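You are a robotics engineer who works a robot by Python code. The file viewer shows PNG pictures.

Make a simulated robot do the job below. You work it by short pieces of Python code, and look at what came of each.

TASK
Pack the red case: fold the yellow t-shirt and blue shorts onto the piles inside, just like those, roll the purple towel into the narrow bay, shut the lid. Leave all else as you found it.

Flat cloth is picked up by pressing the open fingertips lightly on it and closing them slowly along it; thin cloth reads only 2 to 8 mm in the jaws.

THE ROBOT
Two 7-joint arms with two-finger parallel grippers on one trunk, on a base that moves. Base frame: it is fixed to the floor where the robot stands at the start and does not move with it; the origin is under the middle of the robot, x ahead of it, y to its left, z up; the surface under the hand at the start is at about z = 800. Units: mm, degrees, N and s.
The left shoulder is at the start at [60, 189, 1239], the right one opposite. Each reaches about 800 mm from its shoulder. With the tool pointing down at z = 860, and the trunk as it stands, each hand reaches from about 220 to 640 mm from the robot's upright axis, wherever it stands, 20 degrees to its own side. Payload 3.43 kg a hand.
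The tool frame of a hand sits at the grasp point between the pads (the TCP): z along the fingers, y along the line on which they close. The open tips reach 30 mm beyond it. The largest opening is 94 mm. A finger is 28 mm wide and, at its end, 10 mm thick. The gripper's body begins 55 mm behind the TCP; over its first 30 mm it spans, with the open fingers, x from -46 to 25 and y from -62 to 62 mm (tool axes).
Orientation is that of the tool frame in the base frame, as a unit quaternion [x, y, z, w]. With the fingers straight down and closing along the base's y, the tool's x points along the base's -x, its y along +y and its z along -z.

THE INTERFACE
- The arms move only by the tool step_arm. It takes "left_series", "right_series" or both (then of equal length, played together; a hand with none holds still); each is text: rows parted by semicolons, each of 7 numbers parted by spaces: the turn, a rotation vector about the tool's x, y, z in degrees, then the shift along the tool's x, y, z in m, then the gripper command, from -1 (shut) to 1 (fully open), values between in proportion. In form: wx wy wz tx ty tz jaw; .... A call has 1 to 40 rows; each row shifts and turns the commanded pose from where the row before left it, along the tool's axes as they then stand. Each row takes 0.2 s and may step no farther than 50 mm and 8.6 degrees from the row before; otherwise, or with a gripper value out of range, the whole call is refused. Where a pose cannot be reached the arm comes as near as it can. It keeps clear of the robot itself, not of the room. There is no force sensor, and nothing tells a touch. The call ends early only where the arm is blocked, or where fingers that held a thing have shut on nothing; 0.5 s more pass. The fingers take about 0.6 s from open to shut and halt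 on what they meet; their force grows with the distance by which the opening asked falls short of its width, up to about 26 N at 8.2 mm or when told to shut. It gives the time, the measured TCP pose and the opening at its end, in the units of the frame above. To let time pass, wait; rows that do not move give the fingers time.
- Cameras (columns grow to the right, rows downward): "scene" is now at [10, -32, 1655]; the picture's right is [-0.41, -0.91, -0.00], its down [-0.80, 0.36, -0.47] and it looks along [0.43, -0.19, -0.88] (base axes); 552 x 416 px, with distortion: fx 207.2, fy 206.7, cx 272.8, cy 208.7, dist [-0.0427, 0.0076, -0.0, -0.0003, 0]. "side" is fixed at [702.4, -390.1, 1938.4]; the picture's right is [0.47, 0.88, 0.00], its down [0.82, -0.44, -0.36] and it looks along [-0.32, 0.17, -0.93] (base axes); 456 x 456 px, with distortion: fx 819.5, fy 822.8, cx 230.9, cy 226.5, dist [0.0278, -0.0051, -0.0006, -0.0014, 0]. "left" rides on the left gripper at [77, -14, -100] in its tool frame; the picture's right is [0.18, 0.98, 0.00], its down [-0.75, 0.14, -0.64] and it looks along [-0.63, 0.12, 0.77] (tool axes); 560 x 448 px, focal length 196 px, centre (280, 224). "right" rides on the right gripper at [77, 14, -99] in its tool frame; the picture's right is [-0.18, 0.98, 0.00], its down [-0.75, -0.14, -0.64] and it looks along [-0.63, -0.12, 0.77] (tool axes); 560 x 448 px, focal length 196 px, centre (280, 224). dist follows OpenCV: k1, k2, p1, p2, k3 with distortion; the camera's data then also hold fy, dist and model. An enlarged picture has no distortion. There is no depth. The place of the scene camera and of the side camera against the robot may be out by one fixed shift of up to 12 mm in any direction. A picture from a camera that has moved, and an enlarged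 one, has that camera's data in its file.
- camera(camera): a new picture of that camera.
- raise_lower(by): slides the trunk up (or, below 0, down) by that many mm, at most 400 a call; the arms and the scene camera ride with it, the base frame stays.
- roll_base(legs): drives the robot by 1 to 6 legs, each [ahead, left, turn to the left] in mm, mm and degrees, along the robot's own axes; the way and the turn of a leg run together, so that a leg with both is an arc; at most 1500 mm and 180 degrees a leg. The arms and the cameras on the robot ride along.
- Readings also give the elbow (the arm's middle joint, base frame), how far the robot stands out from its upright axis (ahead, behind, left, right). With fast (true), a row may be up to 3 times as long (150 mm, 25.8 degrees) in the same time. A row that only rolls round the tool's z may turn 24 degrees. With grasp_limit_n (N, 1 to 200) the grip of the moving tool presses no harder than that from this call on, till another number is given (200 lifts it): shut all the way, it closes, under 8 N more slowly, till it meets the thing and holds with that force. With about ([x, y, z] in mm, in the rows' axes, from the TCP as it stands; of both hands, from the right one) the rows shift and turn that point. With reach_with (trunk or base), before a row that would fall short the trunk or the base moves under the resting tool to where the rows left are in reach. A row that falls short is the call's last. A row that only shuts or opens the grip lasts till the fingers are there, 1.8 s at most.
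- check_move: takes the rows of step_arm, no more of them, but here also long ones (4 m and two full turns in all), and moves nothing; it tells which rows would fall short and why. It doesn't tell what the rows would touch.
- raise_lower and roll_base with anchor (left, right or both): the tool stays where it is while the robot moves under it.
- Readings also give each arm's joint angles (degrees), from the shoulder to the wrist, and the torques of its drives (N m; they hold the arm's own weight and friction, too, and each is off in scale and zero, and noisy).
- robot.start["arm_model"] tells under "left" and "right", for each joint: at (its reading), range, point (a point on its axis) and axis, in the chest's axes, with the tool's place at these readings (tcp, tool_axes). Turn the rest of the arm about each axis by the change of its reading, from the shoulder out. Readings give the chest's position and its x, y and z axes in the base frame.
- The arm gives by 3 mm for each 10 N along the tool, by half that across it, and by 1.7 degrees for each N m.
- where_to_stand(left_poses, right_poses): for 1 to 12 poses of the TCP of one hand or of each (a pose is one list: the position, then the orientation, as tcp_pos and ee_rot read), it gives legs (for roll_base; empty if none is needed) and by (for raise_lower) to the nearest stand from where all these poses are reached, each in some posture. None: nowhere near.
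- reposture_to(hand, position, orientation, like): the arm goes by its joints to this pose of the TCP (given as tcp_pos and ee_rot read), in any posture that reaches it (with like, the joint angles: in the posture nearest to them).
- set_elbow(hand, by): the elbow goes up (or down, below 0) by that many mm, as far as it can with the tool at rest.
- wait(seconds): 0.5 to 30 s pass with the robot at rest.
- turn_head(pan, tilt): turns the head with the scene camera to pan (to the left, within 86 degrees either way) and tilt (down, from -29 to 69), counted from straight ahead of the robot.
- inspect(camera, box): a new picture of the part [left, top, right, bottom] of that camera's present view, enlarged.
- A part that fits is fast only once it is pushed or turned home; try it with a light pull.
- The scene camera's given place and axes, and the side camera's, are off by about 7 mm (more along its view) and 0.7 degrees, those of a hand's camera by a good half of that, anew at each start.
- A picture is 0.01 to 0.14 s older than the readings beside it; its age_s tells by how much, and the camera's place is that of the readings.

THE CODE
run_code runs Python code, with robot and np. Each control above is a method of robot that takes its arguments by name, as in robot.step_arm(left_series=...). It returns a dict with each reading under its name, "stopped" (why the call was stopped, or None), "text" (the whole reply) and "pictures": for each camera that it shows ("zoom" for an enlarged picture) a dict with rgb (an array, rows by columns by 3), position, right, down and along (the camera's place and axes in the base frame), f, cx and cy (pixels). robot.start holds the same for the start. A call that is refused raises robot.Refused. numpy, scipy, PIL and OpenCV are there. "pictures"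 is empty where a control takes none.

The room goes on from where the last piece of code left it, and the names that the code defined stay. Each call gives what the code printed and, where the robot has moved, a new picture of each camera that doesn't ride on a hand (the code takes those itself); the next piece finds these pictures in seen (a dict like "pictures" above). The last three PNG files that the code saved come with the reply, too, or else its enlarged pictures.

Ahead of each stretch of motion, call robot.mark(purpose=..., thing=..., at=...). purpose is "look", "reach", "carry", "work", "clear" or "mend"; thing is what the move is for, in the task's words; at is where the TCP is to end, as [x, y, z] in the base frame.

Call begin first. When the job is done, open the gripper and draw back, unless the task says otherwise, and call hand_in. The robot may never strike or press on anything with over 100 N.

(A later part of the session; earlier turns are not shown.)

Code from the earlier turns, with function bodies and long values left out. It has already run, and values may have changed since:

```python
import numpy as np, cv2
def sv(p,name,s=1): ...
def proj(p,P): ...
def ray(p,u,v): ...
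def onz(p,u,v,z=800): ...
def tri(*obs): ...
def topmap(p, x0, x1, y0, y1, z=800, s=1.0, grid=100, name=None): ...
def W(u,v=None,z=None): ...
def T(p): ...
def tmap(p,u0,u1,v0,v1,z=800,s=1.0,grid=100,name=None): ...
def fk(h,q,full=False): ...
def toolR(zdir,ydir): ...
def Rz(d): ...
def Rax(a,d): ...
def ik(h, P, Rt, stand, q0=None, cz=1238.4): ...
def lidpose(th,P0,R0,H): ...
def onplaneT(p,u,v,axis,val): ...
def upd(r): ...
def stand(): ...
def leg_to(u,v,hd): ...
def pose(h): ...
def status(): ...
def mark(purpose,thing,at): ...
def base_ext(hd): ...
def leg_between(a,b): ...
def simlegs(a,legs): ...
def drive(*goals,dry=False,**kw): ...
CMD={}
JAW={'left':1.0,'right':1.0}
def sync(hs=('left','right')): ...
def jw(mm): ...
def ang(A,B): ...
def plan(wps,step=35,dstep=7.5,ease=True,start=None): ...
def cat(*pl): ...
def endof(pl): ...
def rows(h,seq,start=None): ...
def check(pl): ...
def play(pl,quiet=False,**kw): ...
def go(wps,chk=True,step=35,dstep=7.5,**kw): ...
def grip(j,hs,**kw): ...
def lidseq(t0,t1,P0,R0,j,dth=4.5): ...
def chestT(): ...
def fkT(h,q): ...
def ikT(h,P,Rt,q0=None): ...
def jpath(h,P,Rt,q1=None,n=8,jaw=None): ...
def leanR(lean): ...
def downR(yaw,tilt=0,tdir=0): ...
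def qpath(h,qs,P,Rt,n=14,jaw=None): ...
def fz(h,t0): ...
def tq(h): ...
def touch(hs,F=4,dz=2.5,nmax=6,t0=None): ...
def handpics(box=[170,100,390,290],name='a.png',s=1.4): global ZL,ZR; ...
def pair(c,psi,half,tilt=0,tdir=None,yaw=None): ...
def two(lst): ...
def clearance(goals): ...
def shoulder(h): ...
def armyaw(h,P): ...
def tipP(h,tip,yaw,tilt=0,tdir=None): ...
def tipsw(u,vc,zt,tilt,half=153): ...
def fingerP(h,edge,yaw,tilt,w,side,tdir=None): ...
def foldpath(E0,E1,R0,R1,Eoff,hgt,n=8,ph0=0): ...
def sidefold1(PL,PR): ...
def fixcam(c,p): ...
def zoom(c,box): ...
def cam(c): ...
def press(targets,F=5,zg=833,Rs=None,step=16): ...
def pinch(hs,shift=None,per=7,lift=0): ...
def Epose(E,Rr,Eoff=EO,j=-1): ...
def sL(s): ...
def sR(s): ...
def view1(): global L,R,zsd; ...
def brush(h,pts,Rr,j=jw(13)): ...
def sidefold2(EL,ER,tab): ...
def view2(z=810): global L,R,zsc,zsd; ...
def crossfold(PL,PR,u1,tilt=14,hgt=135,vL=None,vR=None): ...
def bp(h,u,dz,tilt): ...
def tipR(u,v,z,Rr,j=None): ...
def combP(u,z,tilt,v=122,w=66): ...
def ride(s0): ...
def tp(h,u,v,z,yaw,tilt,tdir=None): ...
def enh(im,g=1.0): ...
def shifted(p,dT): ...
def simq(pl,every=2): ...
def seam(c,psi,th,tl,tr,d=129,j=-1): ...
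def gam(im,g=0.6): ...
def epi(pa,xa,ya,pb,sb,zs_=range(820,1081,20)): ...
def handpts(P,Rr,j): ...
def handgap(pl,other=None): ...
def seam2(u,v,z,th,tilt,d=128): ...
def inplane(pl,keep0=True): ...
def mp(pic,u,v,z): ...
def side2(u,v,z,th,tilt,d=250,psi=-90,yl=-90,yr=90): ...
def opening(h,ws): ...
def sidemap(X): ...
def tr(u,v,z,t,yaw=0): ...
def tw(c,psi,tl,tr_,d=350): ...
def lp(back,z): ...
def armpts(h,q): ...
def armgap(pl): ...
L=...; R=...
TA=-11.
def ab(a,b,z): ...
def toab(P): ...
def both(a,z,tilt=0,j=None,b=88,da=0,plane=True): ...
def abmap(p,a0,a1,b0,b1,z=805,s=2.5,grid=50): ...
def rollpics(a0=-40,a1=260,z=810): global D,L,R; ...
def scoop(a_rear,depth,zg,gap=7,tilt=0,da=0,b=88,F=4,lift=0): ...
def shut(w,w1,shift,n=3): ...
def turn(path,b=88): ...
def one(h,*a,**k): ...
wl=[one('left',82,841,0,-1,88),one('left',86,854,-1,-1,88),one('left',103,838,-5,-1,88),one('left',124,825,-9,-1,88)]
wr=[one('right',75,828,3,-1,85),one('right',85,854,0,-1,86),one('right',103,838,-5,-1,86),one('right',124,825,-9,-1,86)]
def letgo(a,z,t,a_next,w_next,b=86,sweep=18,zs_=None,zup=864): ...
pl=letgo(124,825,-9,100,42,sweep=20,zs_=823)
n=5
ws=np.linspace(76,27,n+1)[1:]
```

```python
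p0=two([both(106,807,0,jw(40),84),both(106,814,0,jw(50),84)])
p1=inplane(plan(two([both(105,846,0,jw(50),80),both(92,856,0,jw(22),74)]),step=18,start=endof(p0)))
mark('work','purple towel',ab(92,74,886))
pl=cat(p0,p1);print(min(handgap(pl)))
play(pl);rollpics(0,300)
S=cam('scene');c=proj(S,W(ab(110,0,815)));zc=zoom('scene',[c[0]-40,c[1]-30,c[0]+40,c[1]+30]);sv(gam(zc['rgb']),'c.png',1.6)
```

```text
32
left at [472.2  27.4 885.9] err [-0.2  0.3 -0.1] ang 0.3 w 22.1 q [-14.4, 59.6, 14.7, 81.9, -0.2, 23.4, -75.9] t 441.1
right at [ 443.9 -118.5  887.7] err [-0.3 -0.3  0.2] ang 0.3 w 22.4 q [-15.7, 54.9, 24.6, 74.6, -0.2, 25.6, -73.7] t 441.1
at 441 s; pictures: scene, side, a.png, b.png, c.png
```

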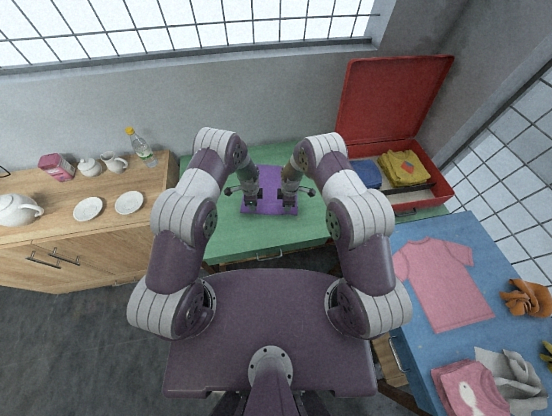

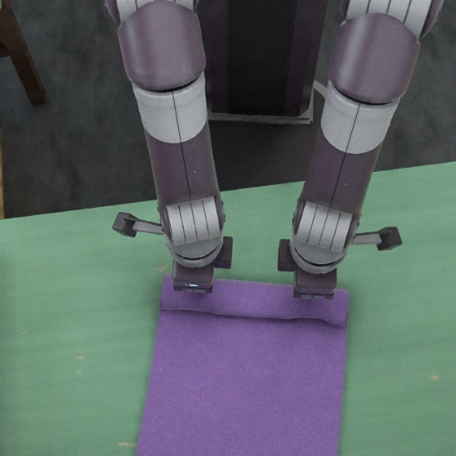

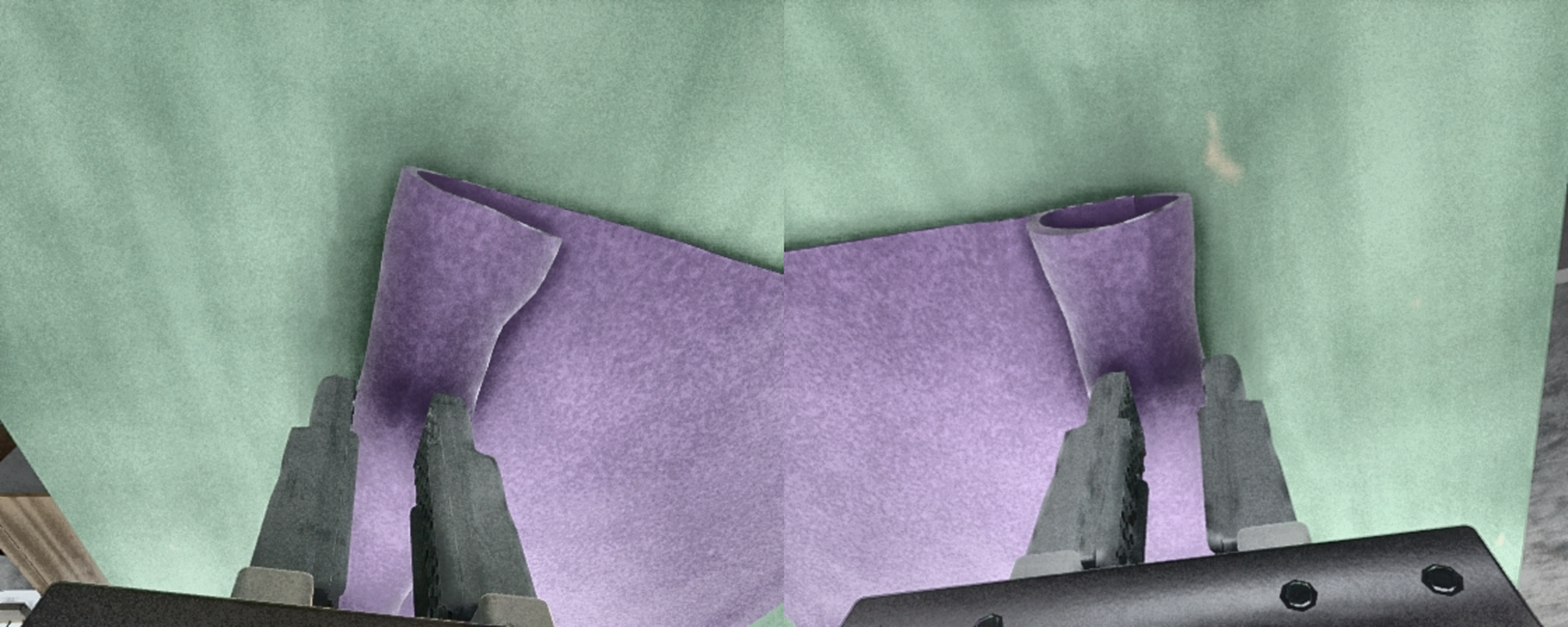

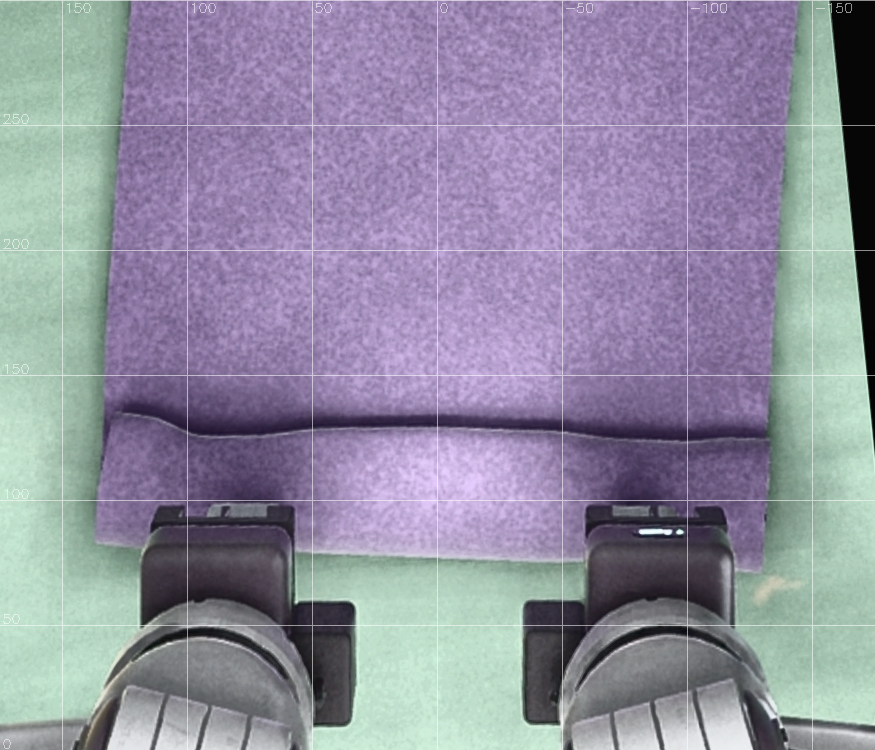

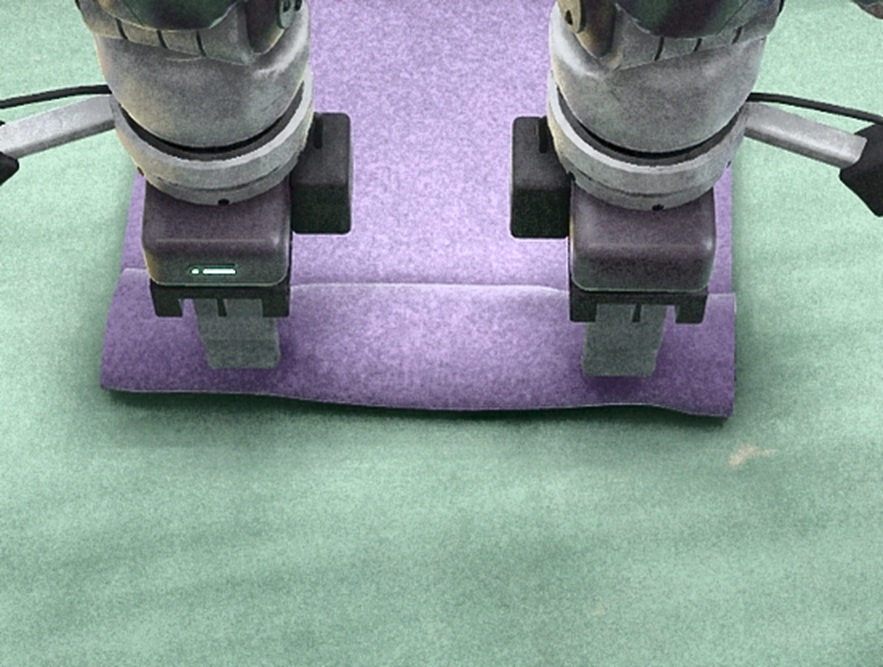

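```python
import inspect as I
status()
rollpics(-20,420)
S=zoom('scene',[120,60,420,286]);sv(gam(S['rgb']),'c.png',1.5)
```

```text
t 441.1 stand [-24.9  39.4 -10.6] chest z 1235.7
left [472.2  27.4 885.9] z [0.0, -0.0, -1.0] y [0.98, -0.19, 0.0] w 22.1 q [-14.4, 59.6, 14.7, 81.9, -0.2, 23.4, -75.9]
right [ 443.9 -118.5  887.7] z [0.0, -0.0, -1.0] y [-0.98, 0.19, -0.0] w 22.4 q [-15.7, 54.9, 24.6, 74.6, -0.2, 25.6, -73.7]
at 441 s; pictures: a.png, b.png, c.png
```

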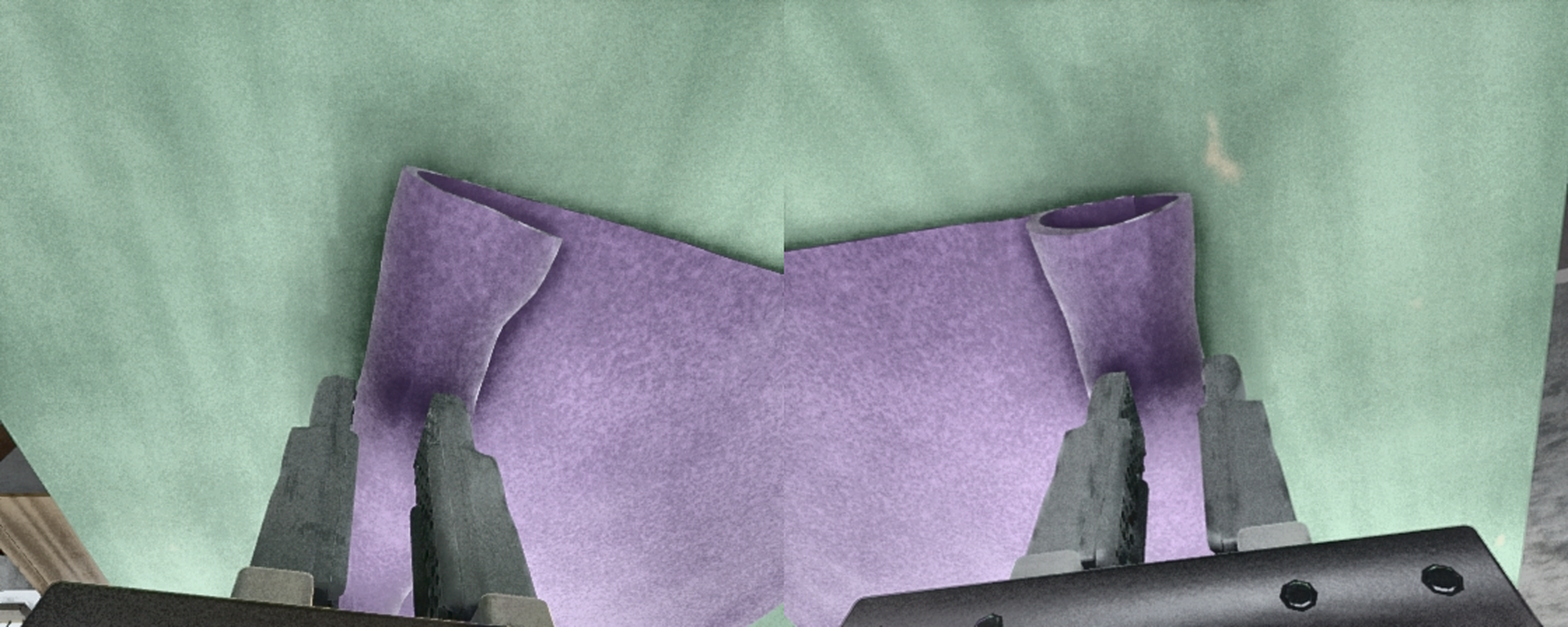

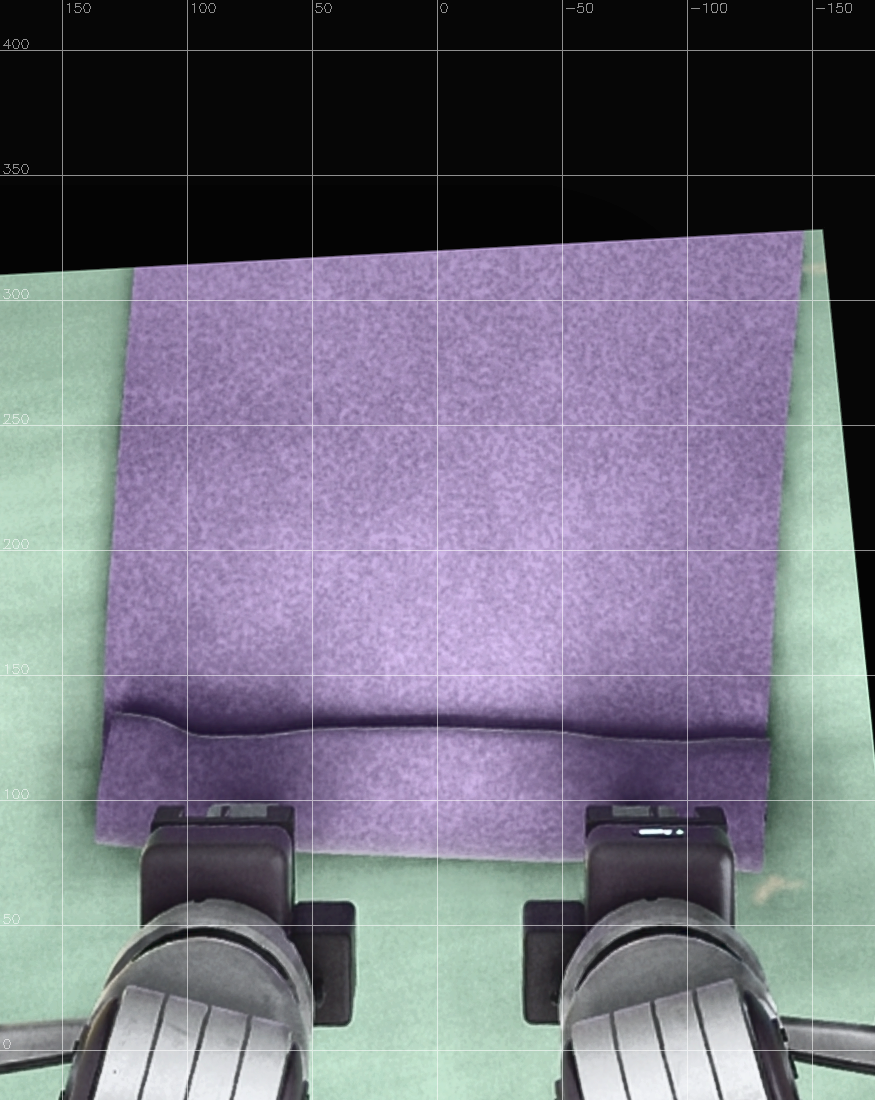

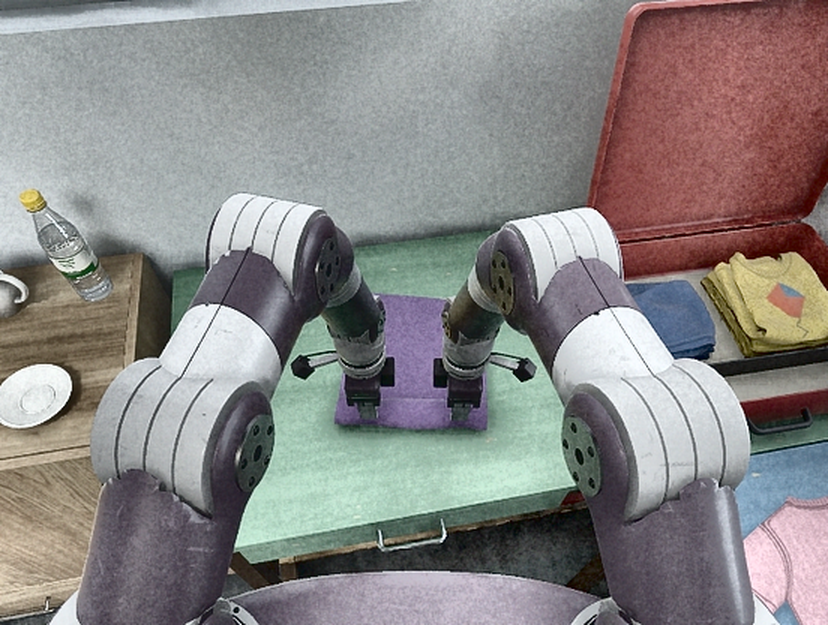

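```python
L2=zoom('left',[270,80,370,160]);R2=zoom('right',[210,80,310,160])
sv(np.hstack([gam(L2['rgb']),gam(R2['rgb'])]),'a.png',1.4)
print(L2['rgb'].shape)
D2=shifted(zoom('side',[130,240,386,400]),[-5,3,0]);sv(gam(D2['rgb']),'b.png',2);print(D2['rgb'].shape)
```

```text
(448, 560, 3)
(456, 456, 3)
at 441 s; pictures: a.png, b.png
```

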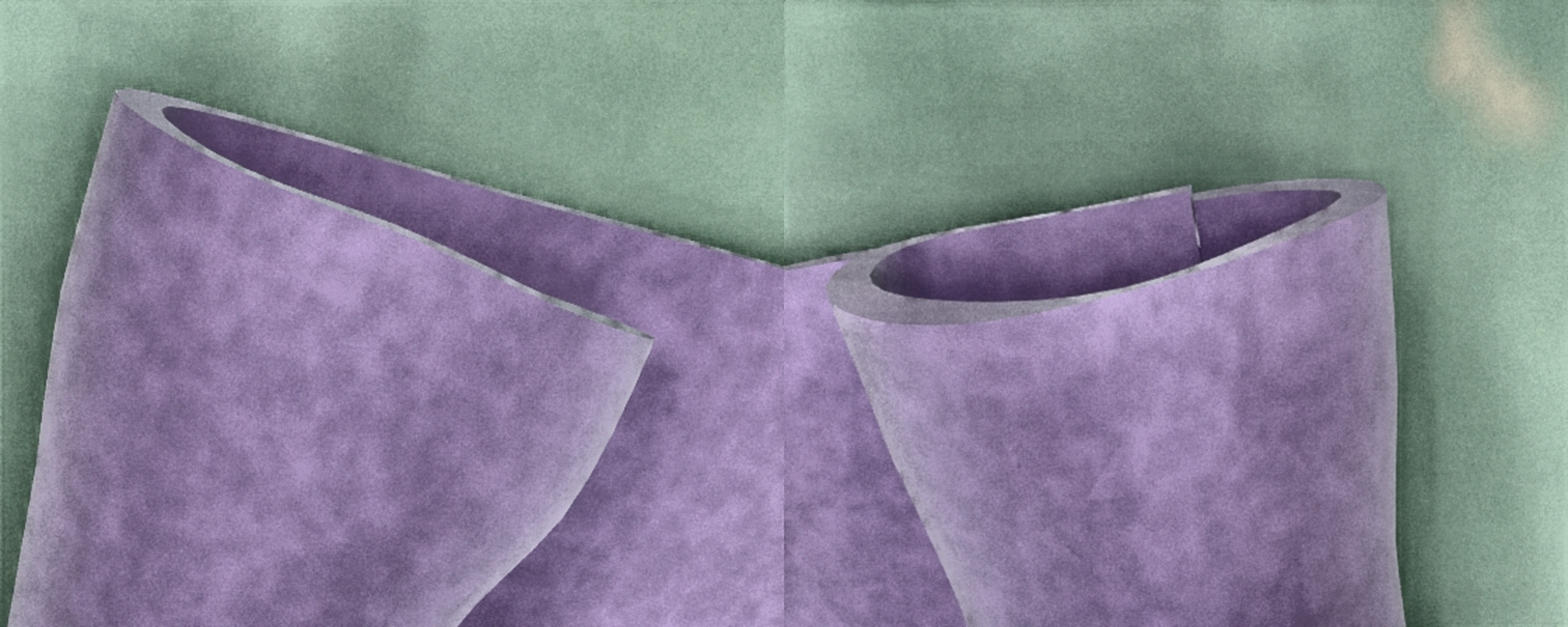

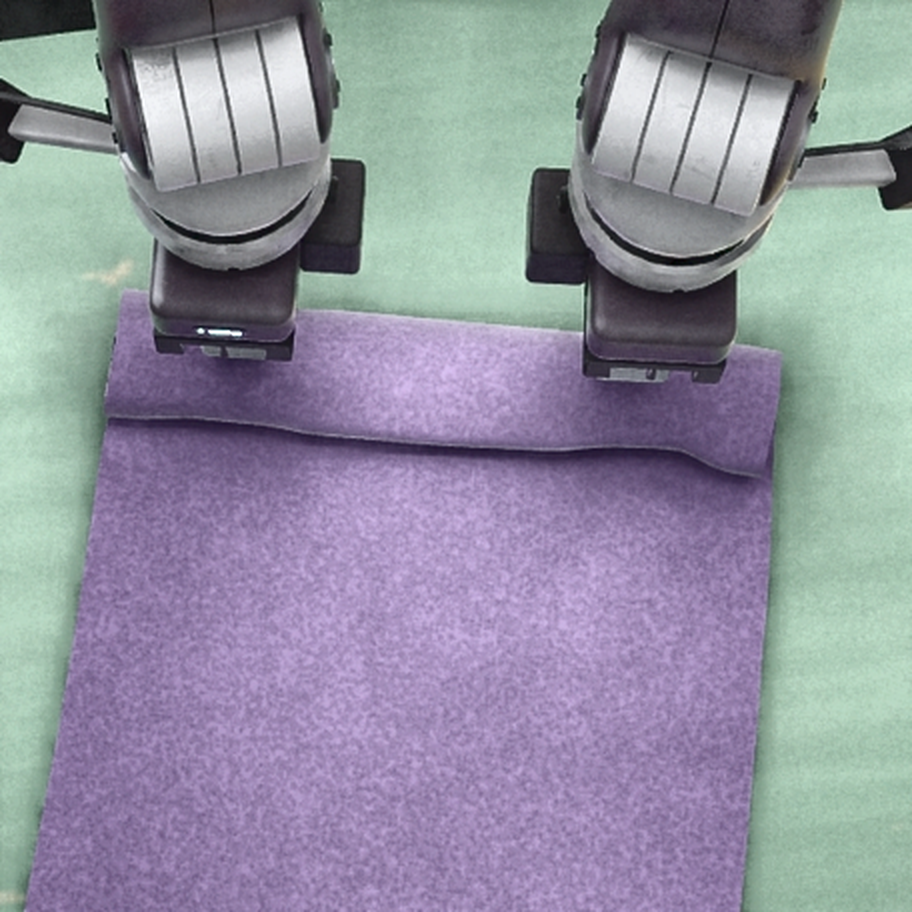

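```python
def onb(p,u,v,b):
    o=toab(T(p['position']));d=Rz(-TA)@T(ray(p,u,v));return o+d*(b-o[1])/d[1]
def abz(p,u,v,z): return toab(T(onz(p,u,v,z)))
s=1.4
print('right cam',toab(T(R2['position'])),'left cam',toab(T(L2['position'])))
for nm,(x,y) in dict(sheet=(800,263),innerend=(1190,187),rear=(1386,188),top1=(1200,262),top2=(1050,315),top3=(900,323),front=(828,287)).items():
    u,v=(x-784)/s,y/s
    print(nm,[abz(R2,u,v,z).round(1) for z in(805,815,825)])
for nm,(x,y) in dict(sheet=(780,265),rear=(117,92),top1=(300,193),top2=(500,272),front=(653,340)).items():
    u,v=x/s,y/s
    print(nm,[abz(L2,u,v,z).round(1) for z in(805,815,825)])
for nm,a,b in[('Rrear',(R2,(1386-784)/s,188/s),(D2,123/2,291/2)),('Rfront',(R2,(828-784)/s,287/s),(D2,106/2,416/2)),('Lrear',(L2,117/s,92/s),(D2,780/2,352/2)),('Lfront',(L2,653/s,340/s),(D2,767/2,476/2))]:
    X,e=tri(a,b);print(nm,toab(T(X)),e)
```

```text
right cam [  75.6 -151.8  987.6] left cam [ 76.6 157.2 984.6]
sheet [array([ 138.2, -128.5,  805. ]), array([ 134.7, -129.8,  815. ]), array([ 131.3, -131.1,  825. ])]
innerend [array([  96. , -127.7,  805. ]), array([  94.9, -129. ,  815. ]), array([  93.8, -130.3,  825. ])]
rear [array([  76.3, -123.9,  805. ]), array([  76.2, -125.4,  815. ]), array([  76.2, -127. ,  825. ])]
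top1 [array([  96.6, -120.9,  805. ]), array([  95.5, -122.6,  815. ]), array([  94.3, -124.3,  825. ])]
top2 [array([ 113.7, -118.9,  805. ]), array([ 111.6, -120.7,  815. ]), array([ 109.5, -122.5,  825. ])]
top3 [array([ 129.9, -121.2,  805. ]), array([ 126.9, -122.8,  815. ]), array([ 123.9, -124.5,  825. ])]
front [array([ 136.1, -125.9,  805. ]), array([ 132.8, -127.3,  815. ]), array([ 129.5, -128.7,  825. ])]
sheet [array([155.5, 137.5, 805. ]), array([151.1, 138.6, 815. ]), array([146.7, 139.7, 825. ])]
rear [array([ 84.8, 139.6, 805. ]), array([ 84.3, 140.6, 815. ]), array([ 83.9, 141.5, 825. ])]
top1 [array([104.6, 134.6, 805. ]), array([103.1, 135.9, 815. ]), array([101.5, 137.1, 825. ])]
top2 [array([127.1, 131.6, 805. ]), array([124.3, 133. , 815. ]), array([121.5, 134.4, 825. ])]
front [array([145.5, 128.4, 805. ]), array([141.7, 130. , 815. ]), array([137.8, 131.6, 825. ])]
Rrear [  76.6 -127.2  823.4] [0.6, 0.6]
Rfront [ 129.4 -129.3  826. ] [0.5, 0.5]
Lrear [ 83.8 138.5 807.3] [1.5, 1.5]
Lfront [138.6 130.8 822.4] [0.5, 0.5]
at 441 s; pictures: none, as the robot has not moved
```

```python
def stroke(a0,d,z0,z1,w=12,b=76,tilt=0,tilt1=None,da=0,zin=22,step=16):
    t1=tilt if tilt1 is None else tilt1
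    p0=plan(two([both(a0,z0+zin,tilt,jw(w),b,da),both(a0+1,z0,tilt,jw(w),b,da)]),step=22)
    p1=plan(two([both(a0+d,z1,t1,jw(w),b,da)]),step=step,start=endof(p0))
    return inplane(cat(p0,p1))
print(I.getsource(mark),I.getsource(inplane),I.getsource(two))
pl=stroke(96,50,814,816,w=14,da=3)
print(check(pl),handgap(pl))
mark('work','purple towel',ab(146,76,846))
play(pl)
rollpics(-20,330)
```

```text
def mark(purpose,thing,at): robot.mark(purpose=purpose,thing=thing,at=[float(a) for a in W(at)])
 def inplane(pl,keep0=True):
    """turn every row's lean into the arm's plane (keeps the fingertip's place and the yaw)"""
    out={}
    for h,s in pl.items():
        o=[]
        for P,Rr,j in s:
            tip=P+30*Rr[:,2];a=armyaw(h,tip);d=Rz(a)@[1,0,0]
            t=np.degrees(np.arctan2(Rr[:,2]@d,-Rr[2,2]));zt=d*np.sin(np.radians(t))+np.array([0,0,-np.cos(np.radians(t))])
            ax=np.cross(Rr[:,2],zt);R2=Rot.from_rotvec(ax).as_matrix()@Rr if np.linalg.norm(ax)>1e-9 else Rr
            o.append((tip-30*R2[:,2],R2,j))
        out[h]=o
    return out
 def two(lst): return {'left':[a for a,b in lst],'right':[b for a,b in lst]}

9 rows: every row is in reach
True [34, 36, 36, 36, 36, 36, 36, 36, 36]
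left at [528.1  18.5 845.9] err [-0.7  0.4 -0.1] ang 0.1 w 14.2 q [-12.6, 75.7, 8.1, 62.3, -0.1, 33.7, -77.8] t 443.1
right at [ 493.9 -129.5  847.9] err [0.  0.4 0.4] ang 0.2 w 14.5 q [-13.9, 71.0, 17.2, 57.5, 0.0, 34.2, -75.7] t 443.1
at 443 s; pictures: scene, side, a.png, b.png
```

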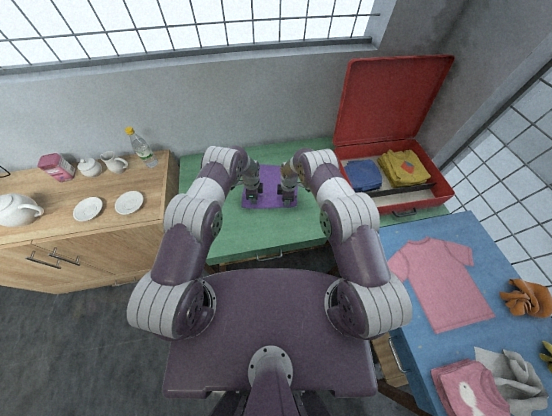

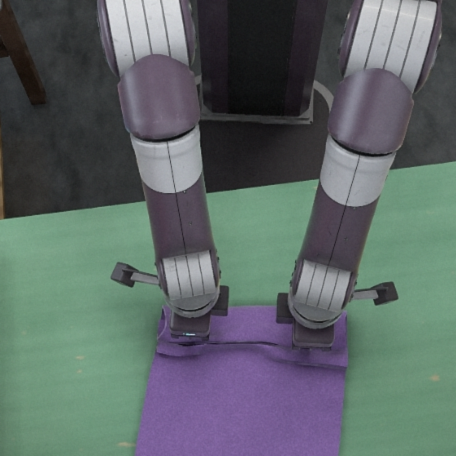

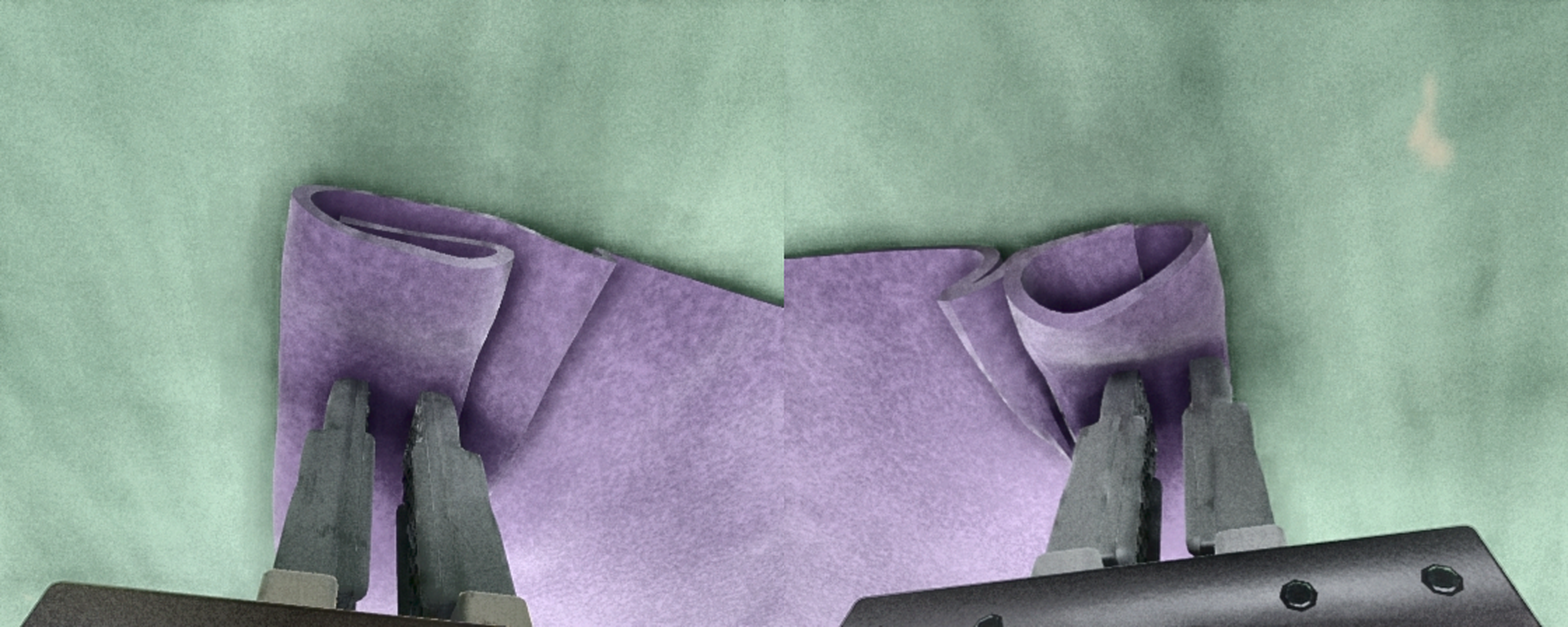

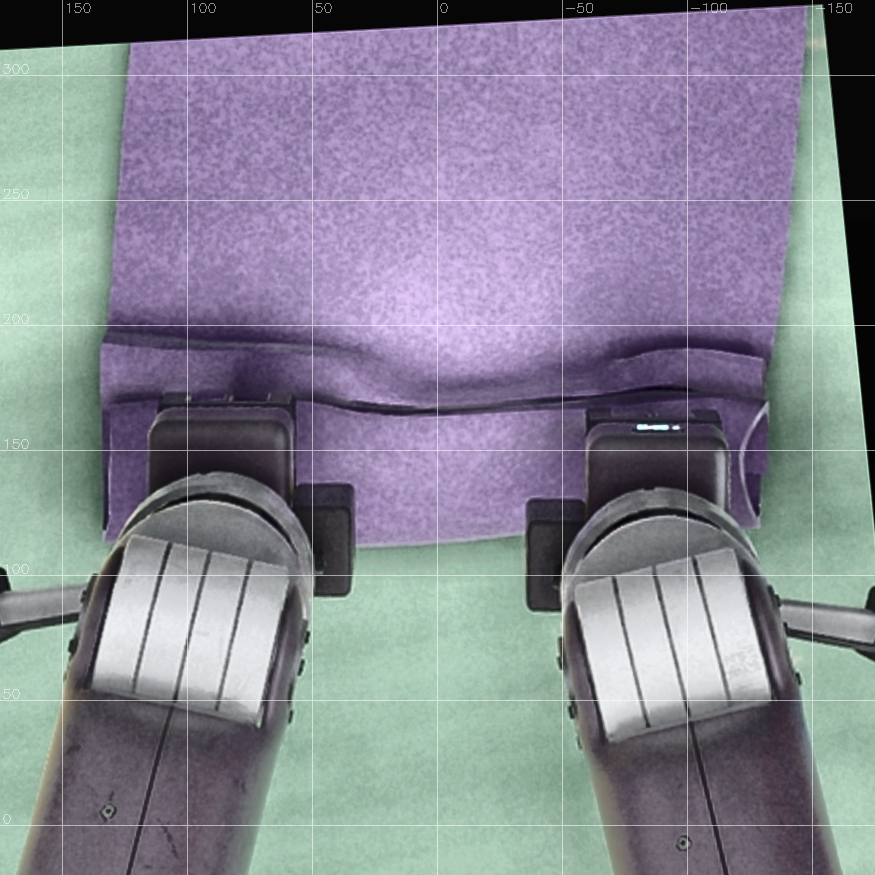

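```python
p0=plan(two([both(147,811,0,jw(14),76,3)]),step=16)
p1=plan(two([both(84,811,0,jw(14),76,3)]),step=16,start=endof(p0))
p2=plan(two([both(84,838,2,jw(24),80,3),both(84,852,5,jw(37),86,3)]),step=22,start=endof(p1))
pl=inplane(cat(p0,p1,p2))
print(check(pl),handgap(pl))
mark('mend','purple towel',ab(84,86,882))
play(pl)
rollpics(-20,330)
```

```text
12 rows: every row is in reach
True [36, 36, 36, 36, 36, 36, 36, 36, 37, 44, 56, 61]
left at [467.1  41.5 881.2] err [-0.3  0.6 -0.7] ang 0.1 w 37.3 q [-13.0, 55.8, 19.4, 86.2, 0.0, 13.4, -77.6] t 446.0
right at [ 429.1 -127.8  883.8] err [0.6 0.3 0.4] ang 0.2 w 37.0 q [-14.6, 50.2, 29.6, 80.2, -0.5, 15.0, -74.4] t 446.0
at 446 s; pictures: scene, side, a.png, b.png
```

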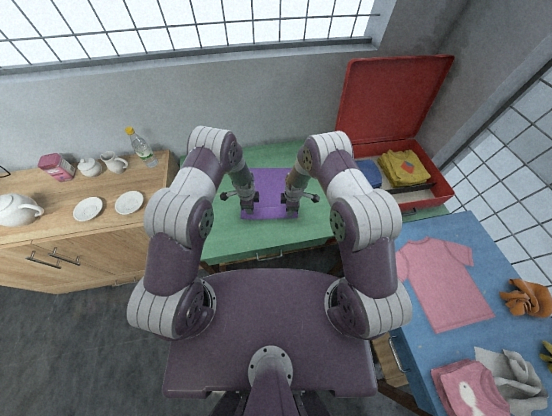

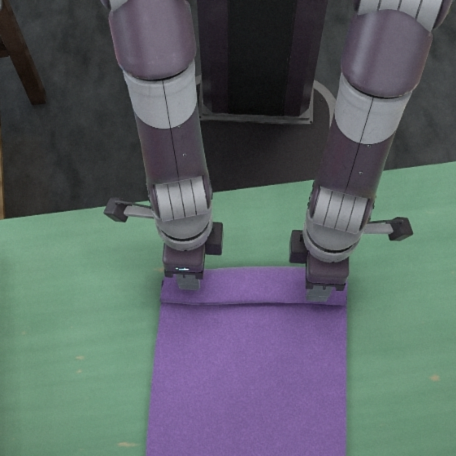

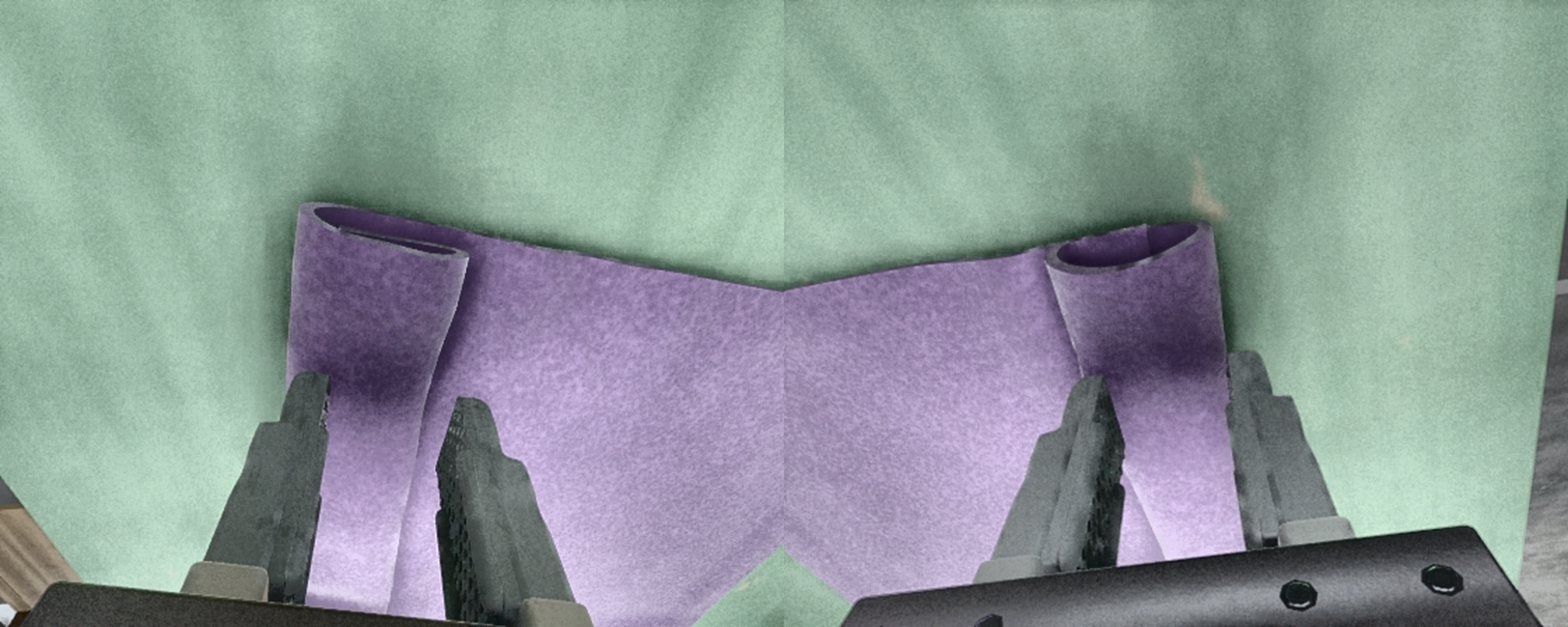

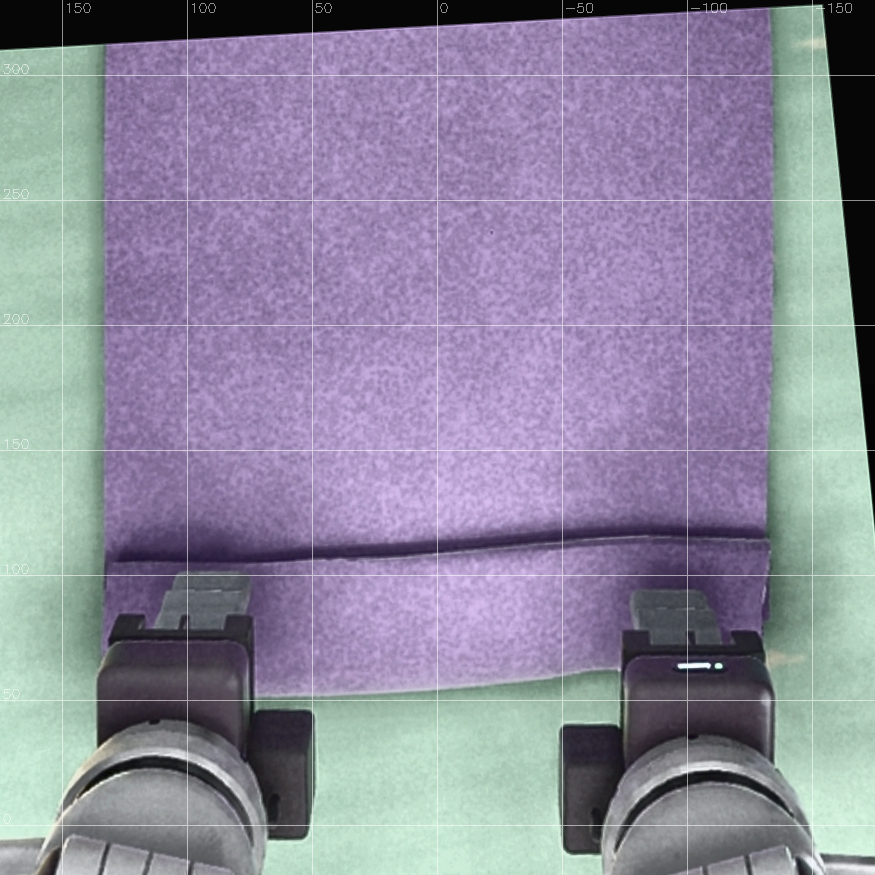

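```python
s=1.4
for nm,p,off,pts in[('L',L,0,dict(rear_end=(300,207),rear=(288,360),front_end=(468,257),front=(430,380))),('R',R,784,dict(rear_end=(1212,226),rear=(1227,350),front_end=(1046,262),front=(1080,360)))]:
    for k,(x,y) in pts.items(): print(nm,k,abz(p,(x-off)/s,y/s,813 if 'rear' in k else 820).round(1))
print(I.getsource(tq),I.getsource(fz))
```

```text
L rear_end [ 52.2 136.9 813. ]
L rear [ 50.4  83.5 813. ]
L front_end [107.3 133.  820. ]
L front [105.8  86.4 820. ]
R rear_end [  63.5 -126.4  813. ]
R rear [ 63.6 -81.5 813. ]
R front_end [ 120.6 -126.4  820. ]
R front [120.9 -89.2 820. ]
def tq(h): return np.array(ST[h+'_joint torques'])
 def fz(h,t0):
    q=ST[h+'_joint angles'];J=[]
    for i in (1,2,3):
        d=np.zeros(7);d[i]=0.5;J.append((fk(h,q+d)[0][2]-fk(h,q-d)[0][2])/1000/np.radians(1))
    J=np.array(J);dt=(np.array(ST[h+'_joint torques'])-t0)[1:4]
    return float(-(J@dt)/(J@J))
at 446 s; pictures: none, as the robot has not moved
```

```python
mark('reach','purple towel',ab(68,86,834))
ac,w=scoop(57,28,805,gap=7,tilt=3,da=-6.5,b=86)
mark('work','purple towel',ab(82,86,834))
play(shut(w,10,12,4))
rollpics(-20,330)
```

```text
{'left': 'err 2.4 F 9.8', 'right': 'err 3.9 F 6.6'}
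left at [453.2  43.1 838.2] err [-1.5 -0.   3.2] ang 0.0 w 7.9 q [-13.4, 62.8, 20.1, 81.5, 0.2, 12.6, -77.2] t 448.4
right at [ 433.8 -128.2  840.8] err [-0.6  0.8  4.3] ang 0.3 w 5.9 q [-14.3, 59.9, 27.7, 72.1, 0.6, 17.2, -76.1] t 448.4
at 448 s; pictures: scene, side, a.png, b.png
```

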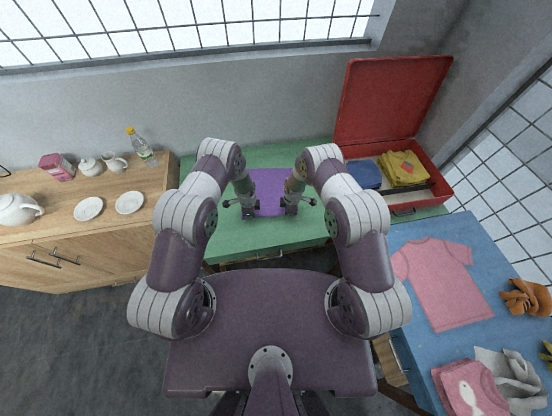

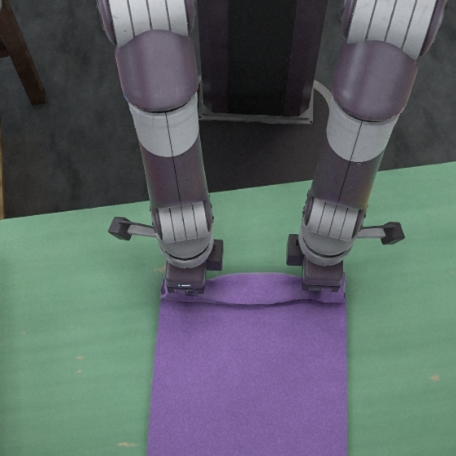

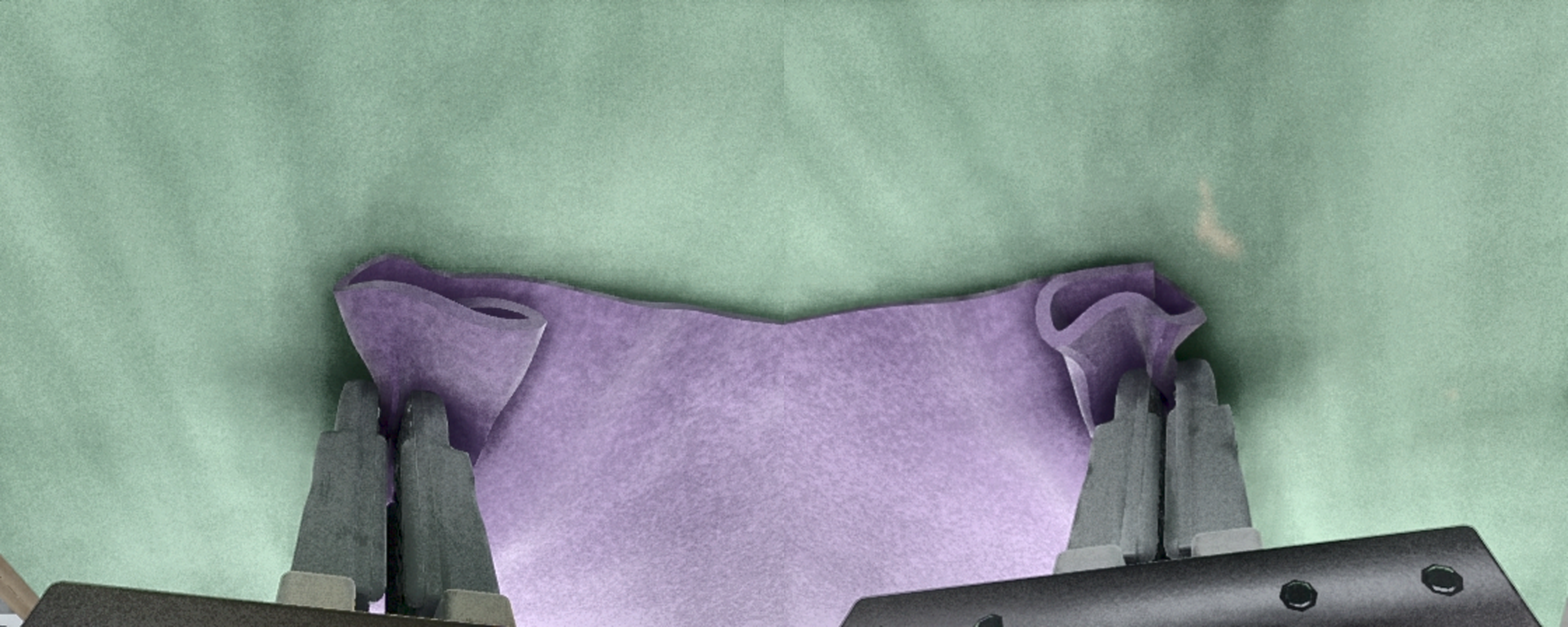

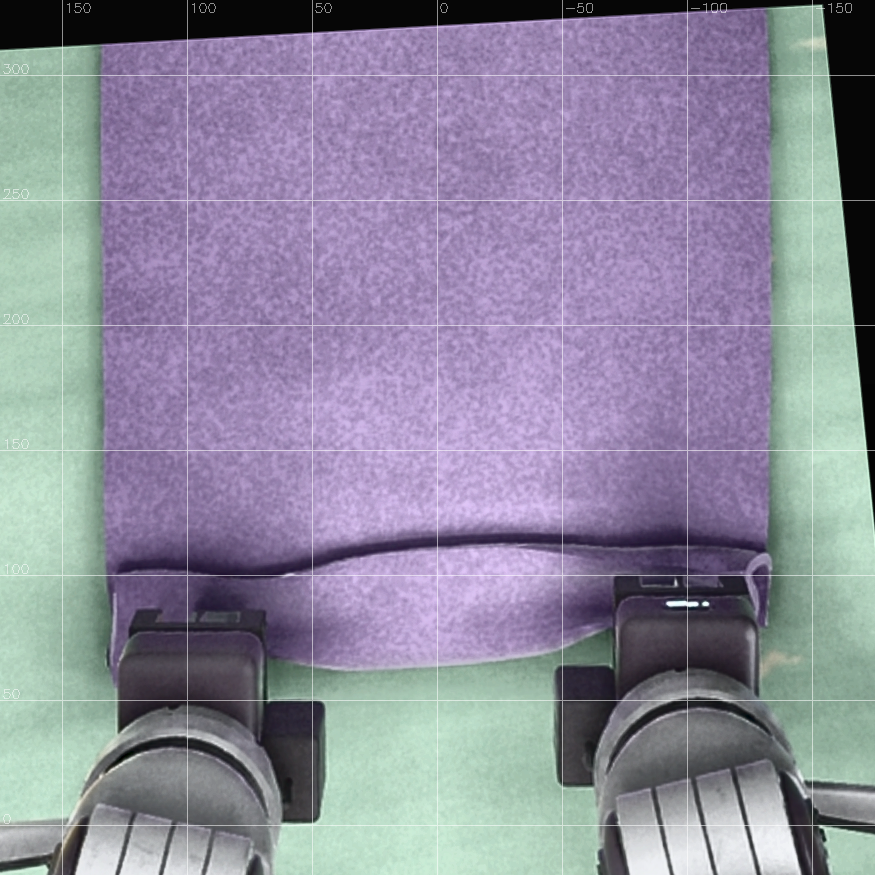

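```python
status()
for h in('left','right'): print(h,toab(CMD[h][0]+30*CMD[h][1][:,2]),JAW[h])
def flip(path,b=86):
    return inplane(plan(two([both(a,z,t,-1,b,da) for a,z,t,da in path]),step=16))
pl=flip([(84,830,2,-6),(102,847,-2,-5),(125,842,-6,-4),(138,826,-8,-3)])
print(check(pl),handgap(pl))
```

```text
t 448.4 stand [-25.   39.4 -10.6] chest z 1235.8
left [453.2  43.1 838.2] z [0.05, -0.02, -1.0] y [0.98, -0.19, 0.05] w 7.9 q [-13.4, 62.8, 20.1, 81.5, 0.2, 12.6, -77.2]
right [ 433.8 -128.2  840.8] z [0.05, 0.01, -1.0] y [-0.98, 0.19, -0.05] w 5.9 q [-14.3, 59.9, 27.7, 72.1, 0.6, 17.2, -76.1]
left [ 73.  86. 805.] -1
right [ 86.  -86.  806.5] -1
8 rows: every row is in reach
True [59, 58, 56, 54, 51, 49, 48, 48]
at 448 s; pictures: scene, side
```

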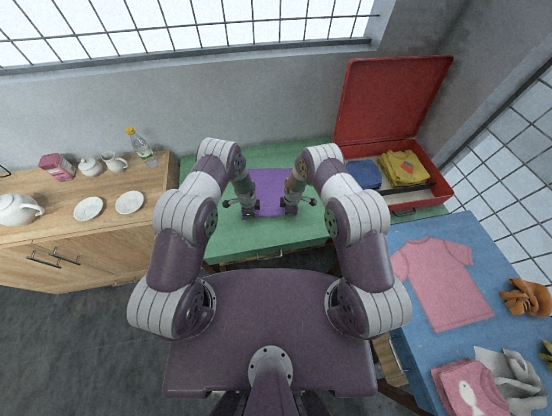

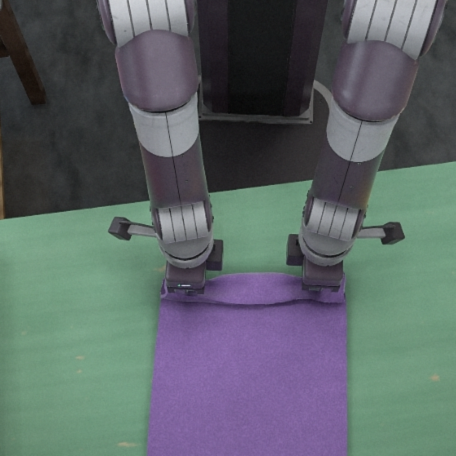

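```python
mark('work','purple towel',ab(138,86,856))
play(pl)
rollpics(-20,330)
```

```text
left at [520.3  29.3 856. ] err [-0.4  0.3  0.3] ang 0.3 w 5.9 q [-11.8, 78.3, 5.9, 57.0, -0.1, 46.8, -78.6] t 450.5
right at [ 494.  -138.9  858.4] err [-0.2  0.3  1.2] ang 0.3 w 5.6 q [-12.8, 76.6, 11.8, 50.0, -0.1, 49.2, -77.0] t 450.5
at 450 s; pictures: scene, side, a.png, b.png
```

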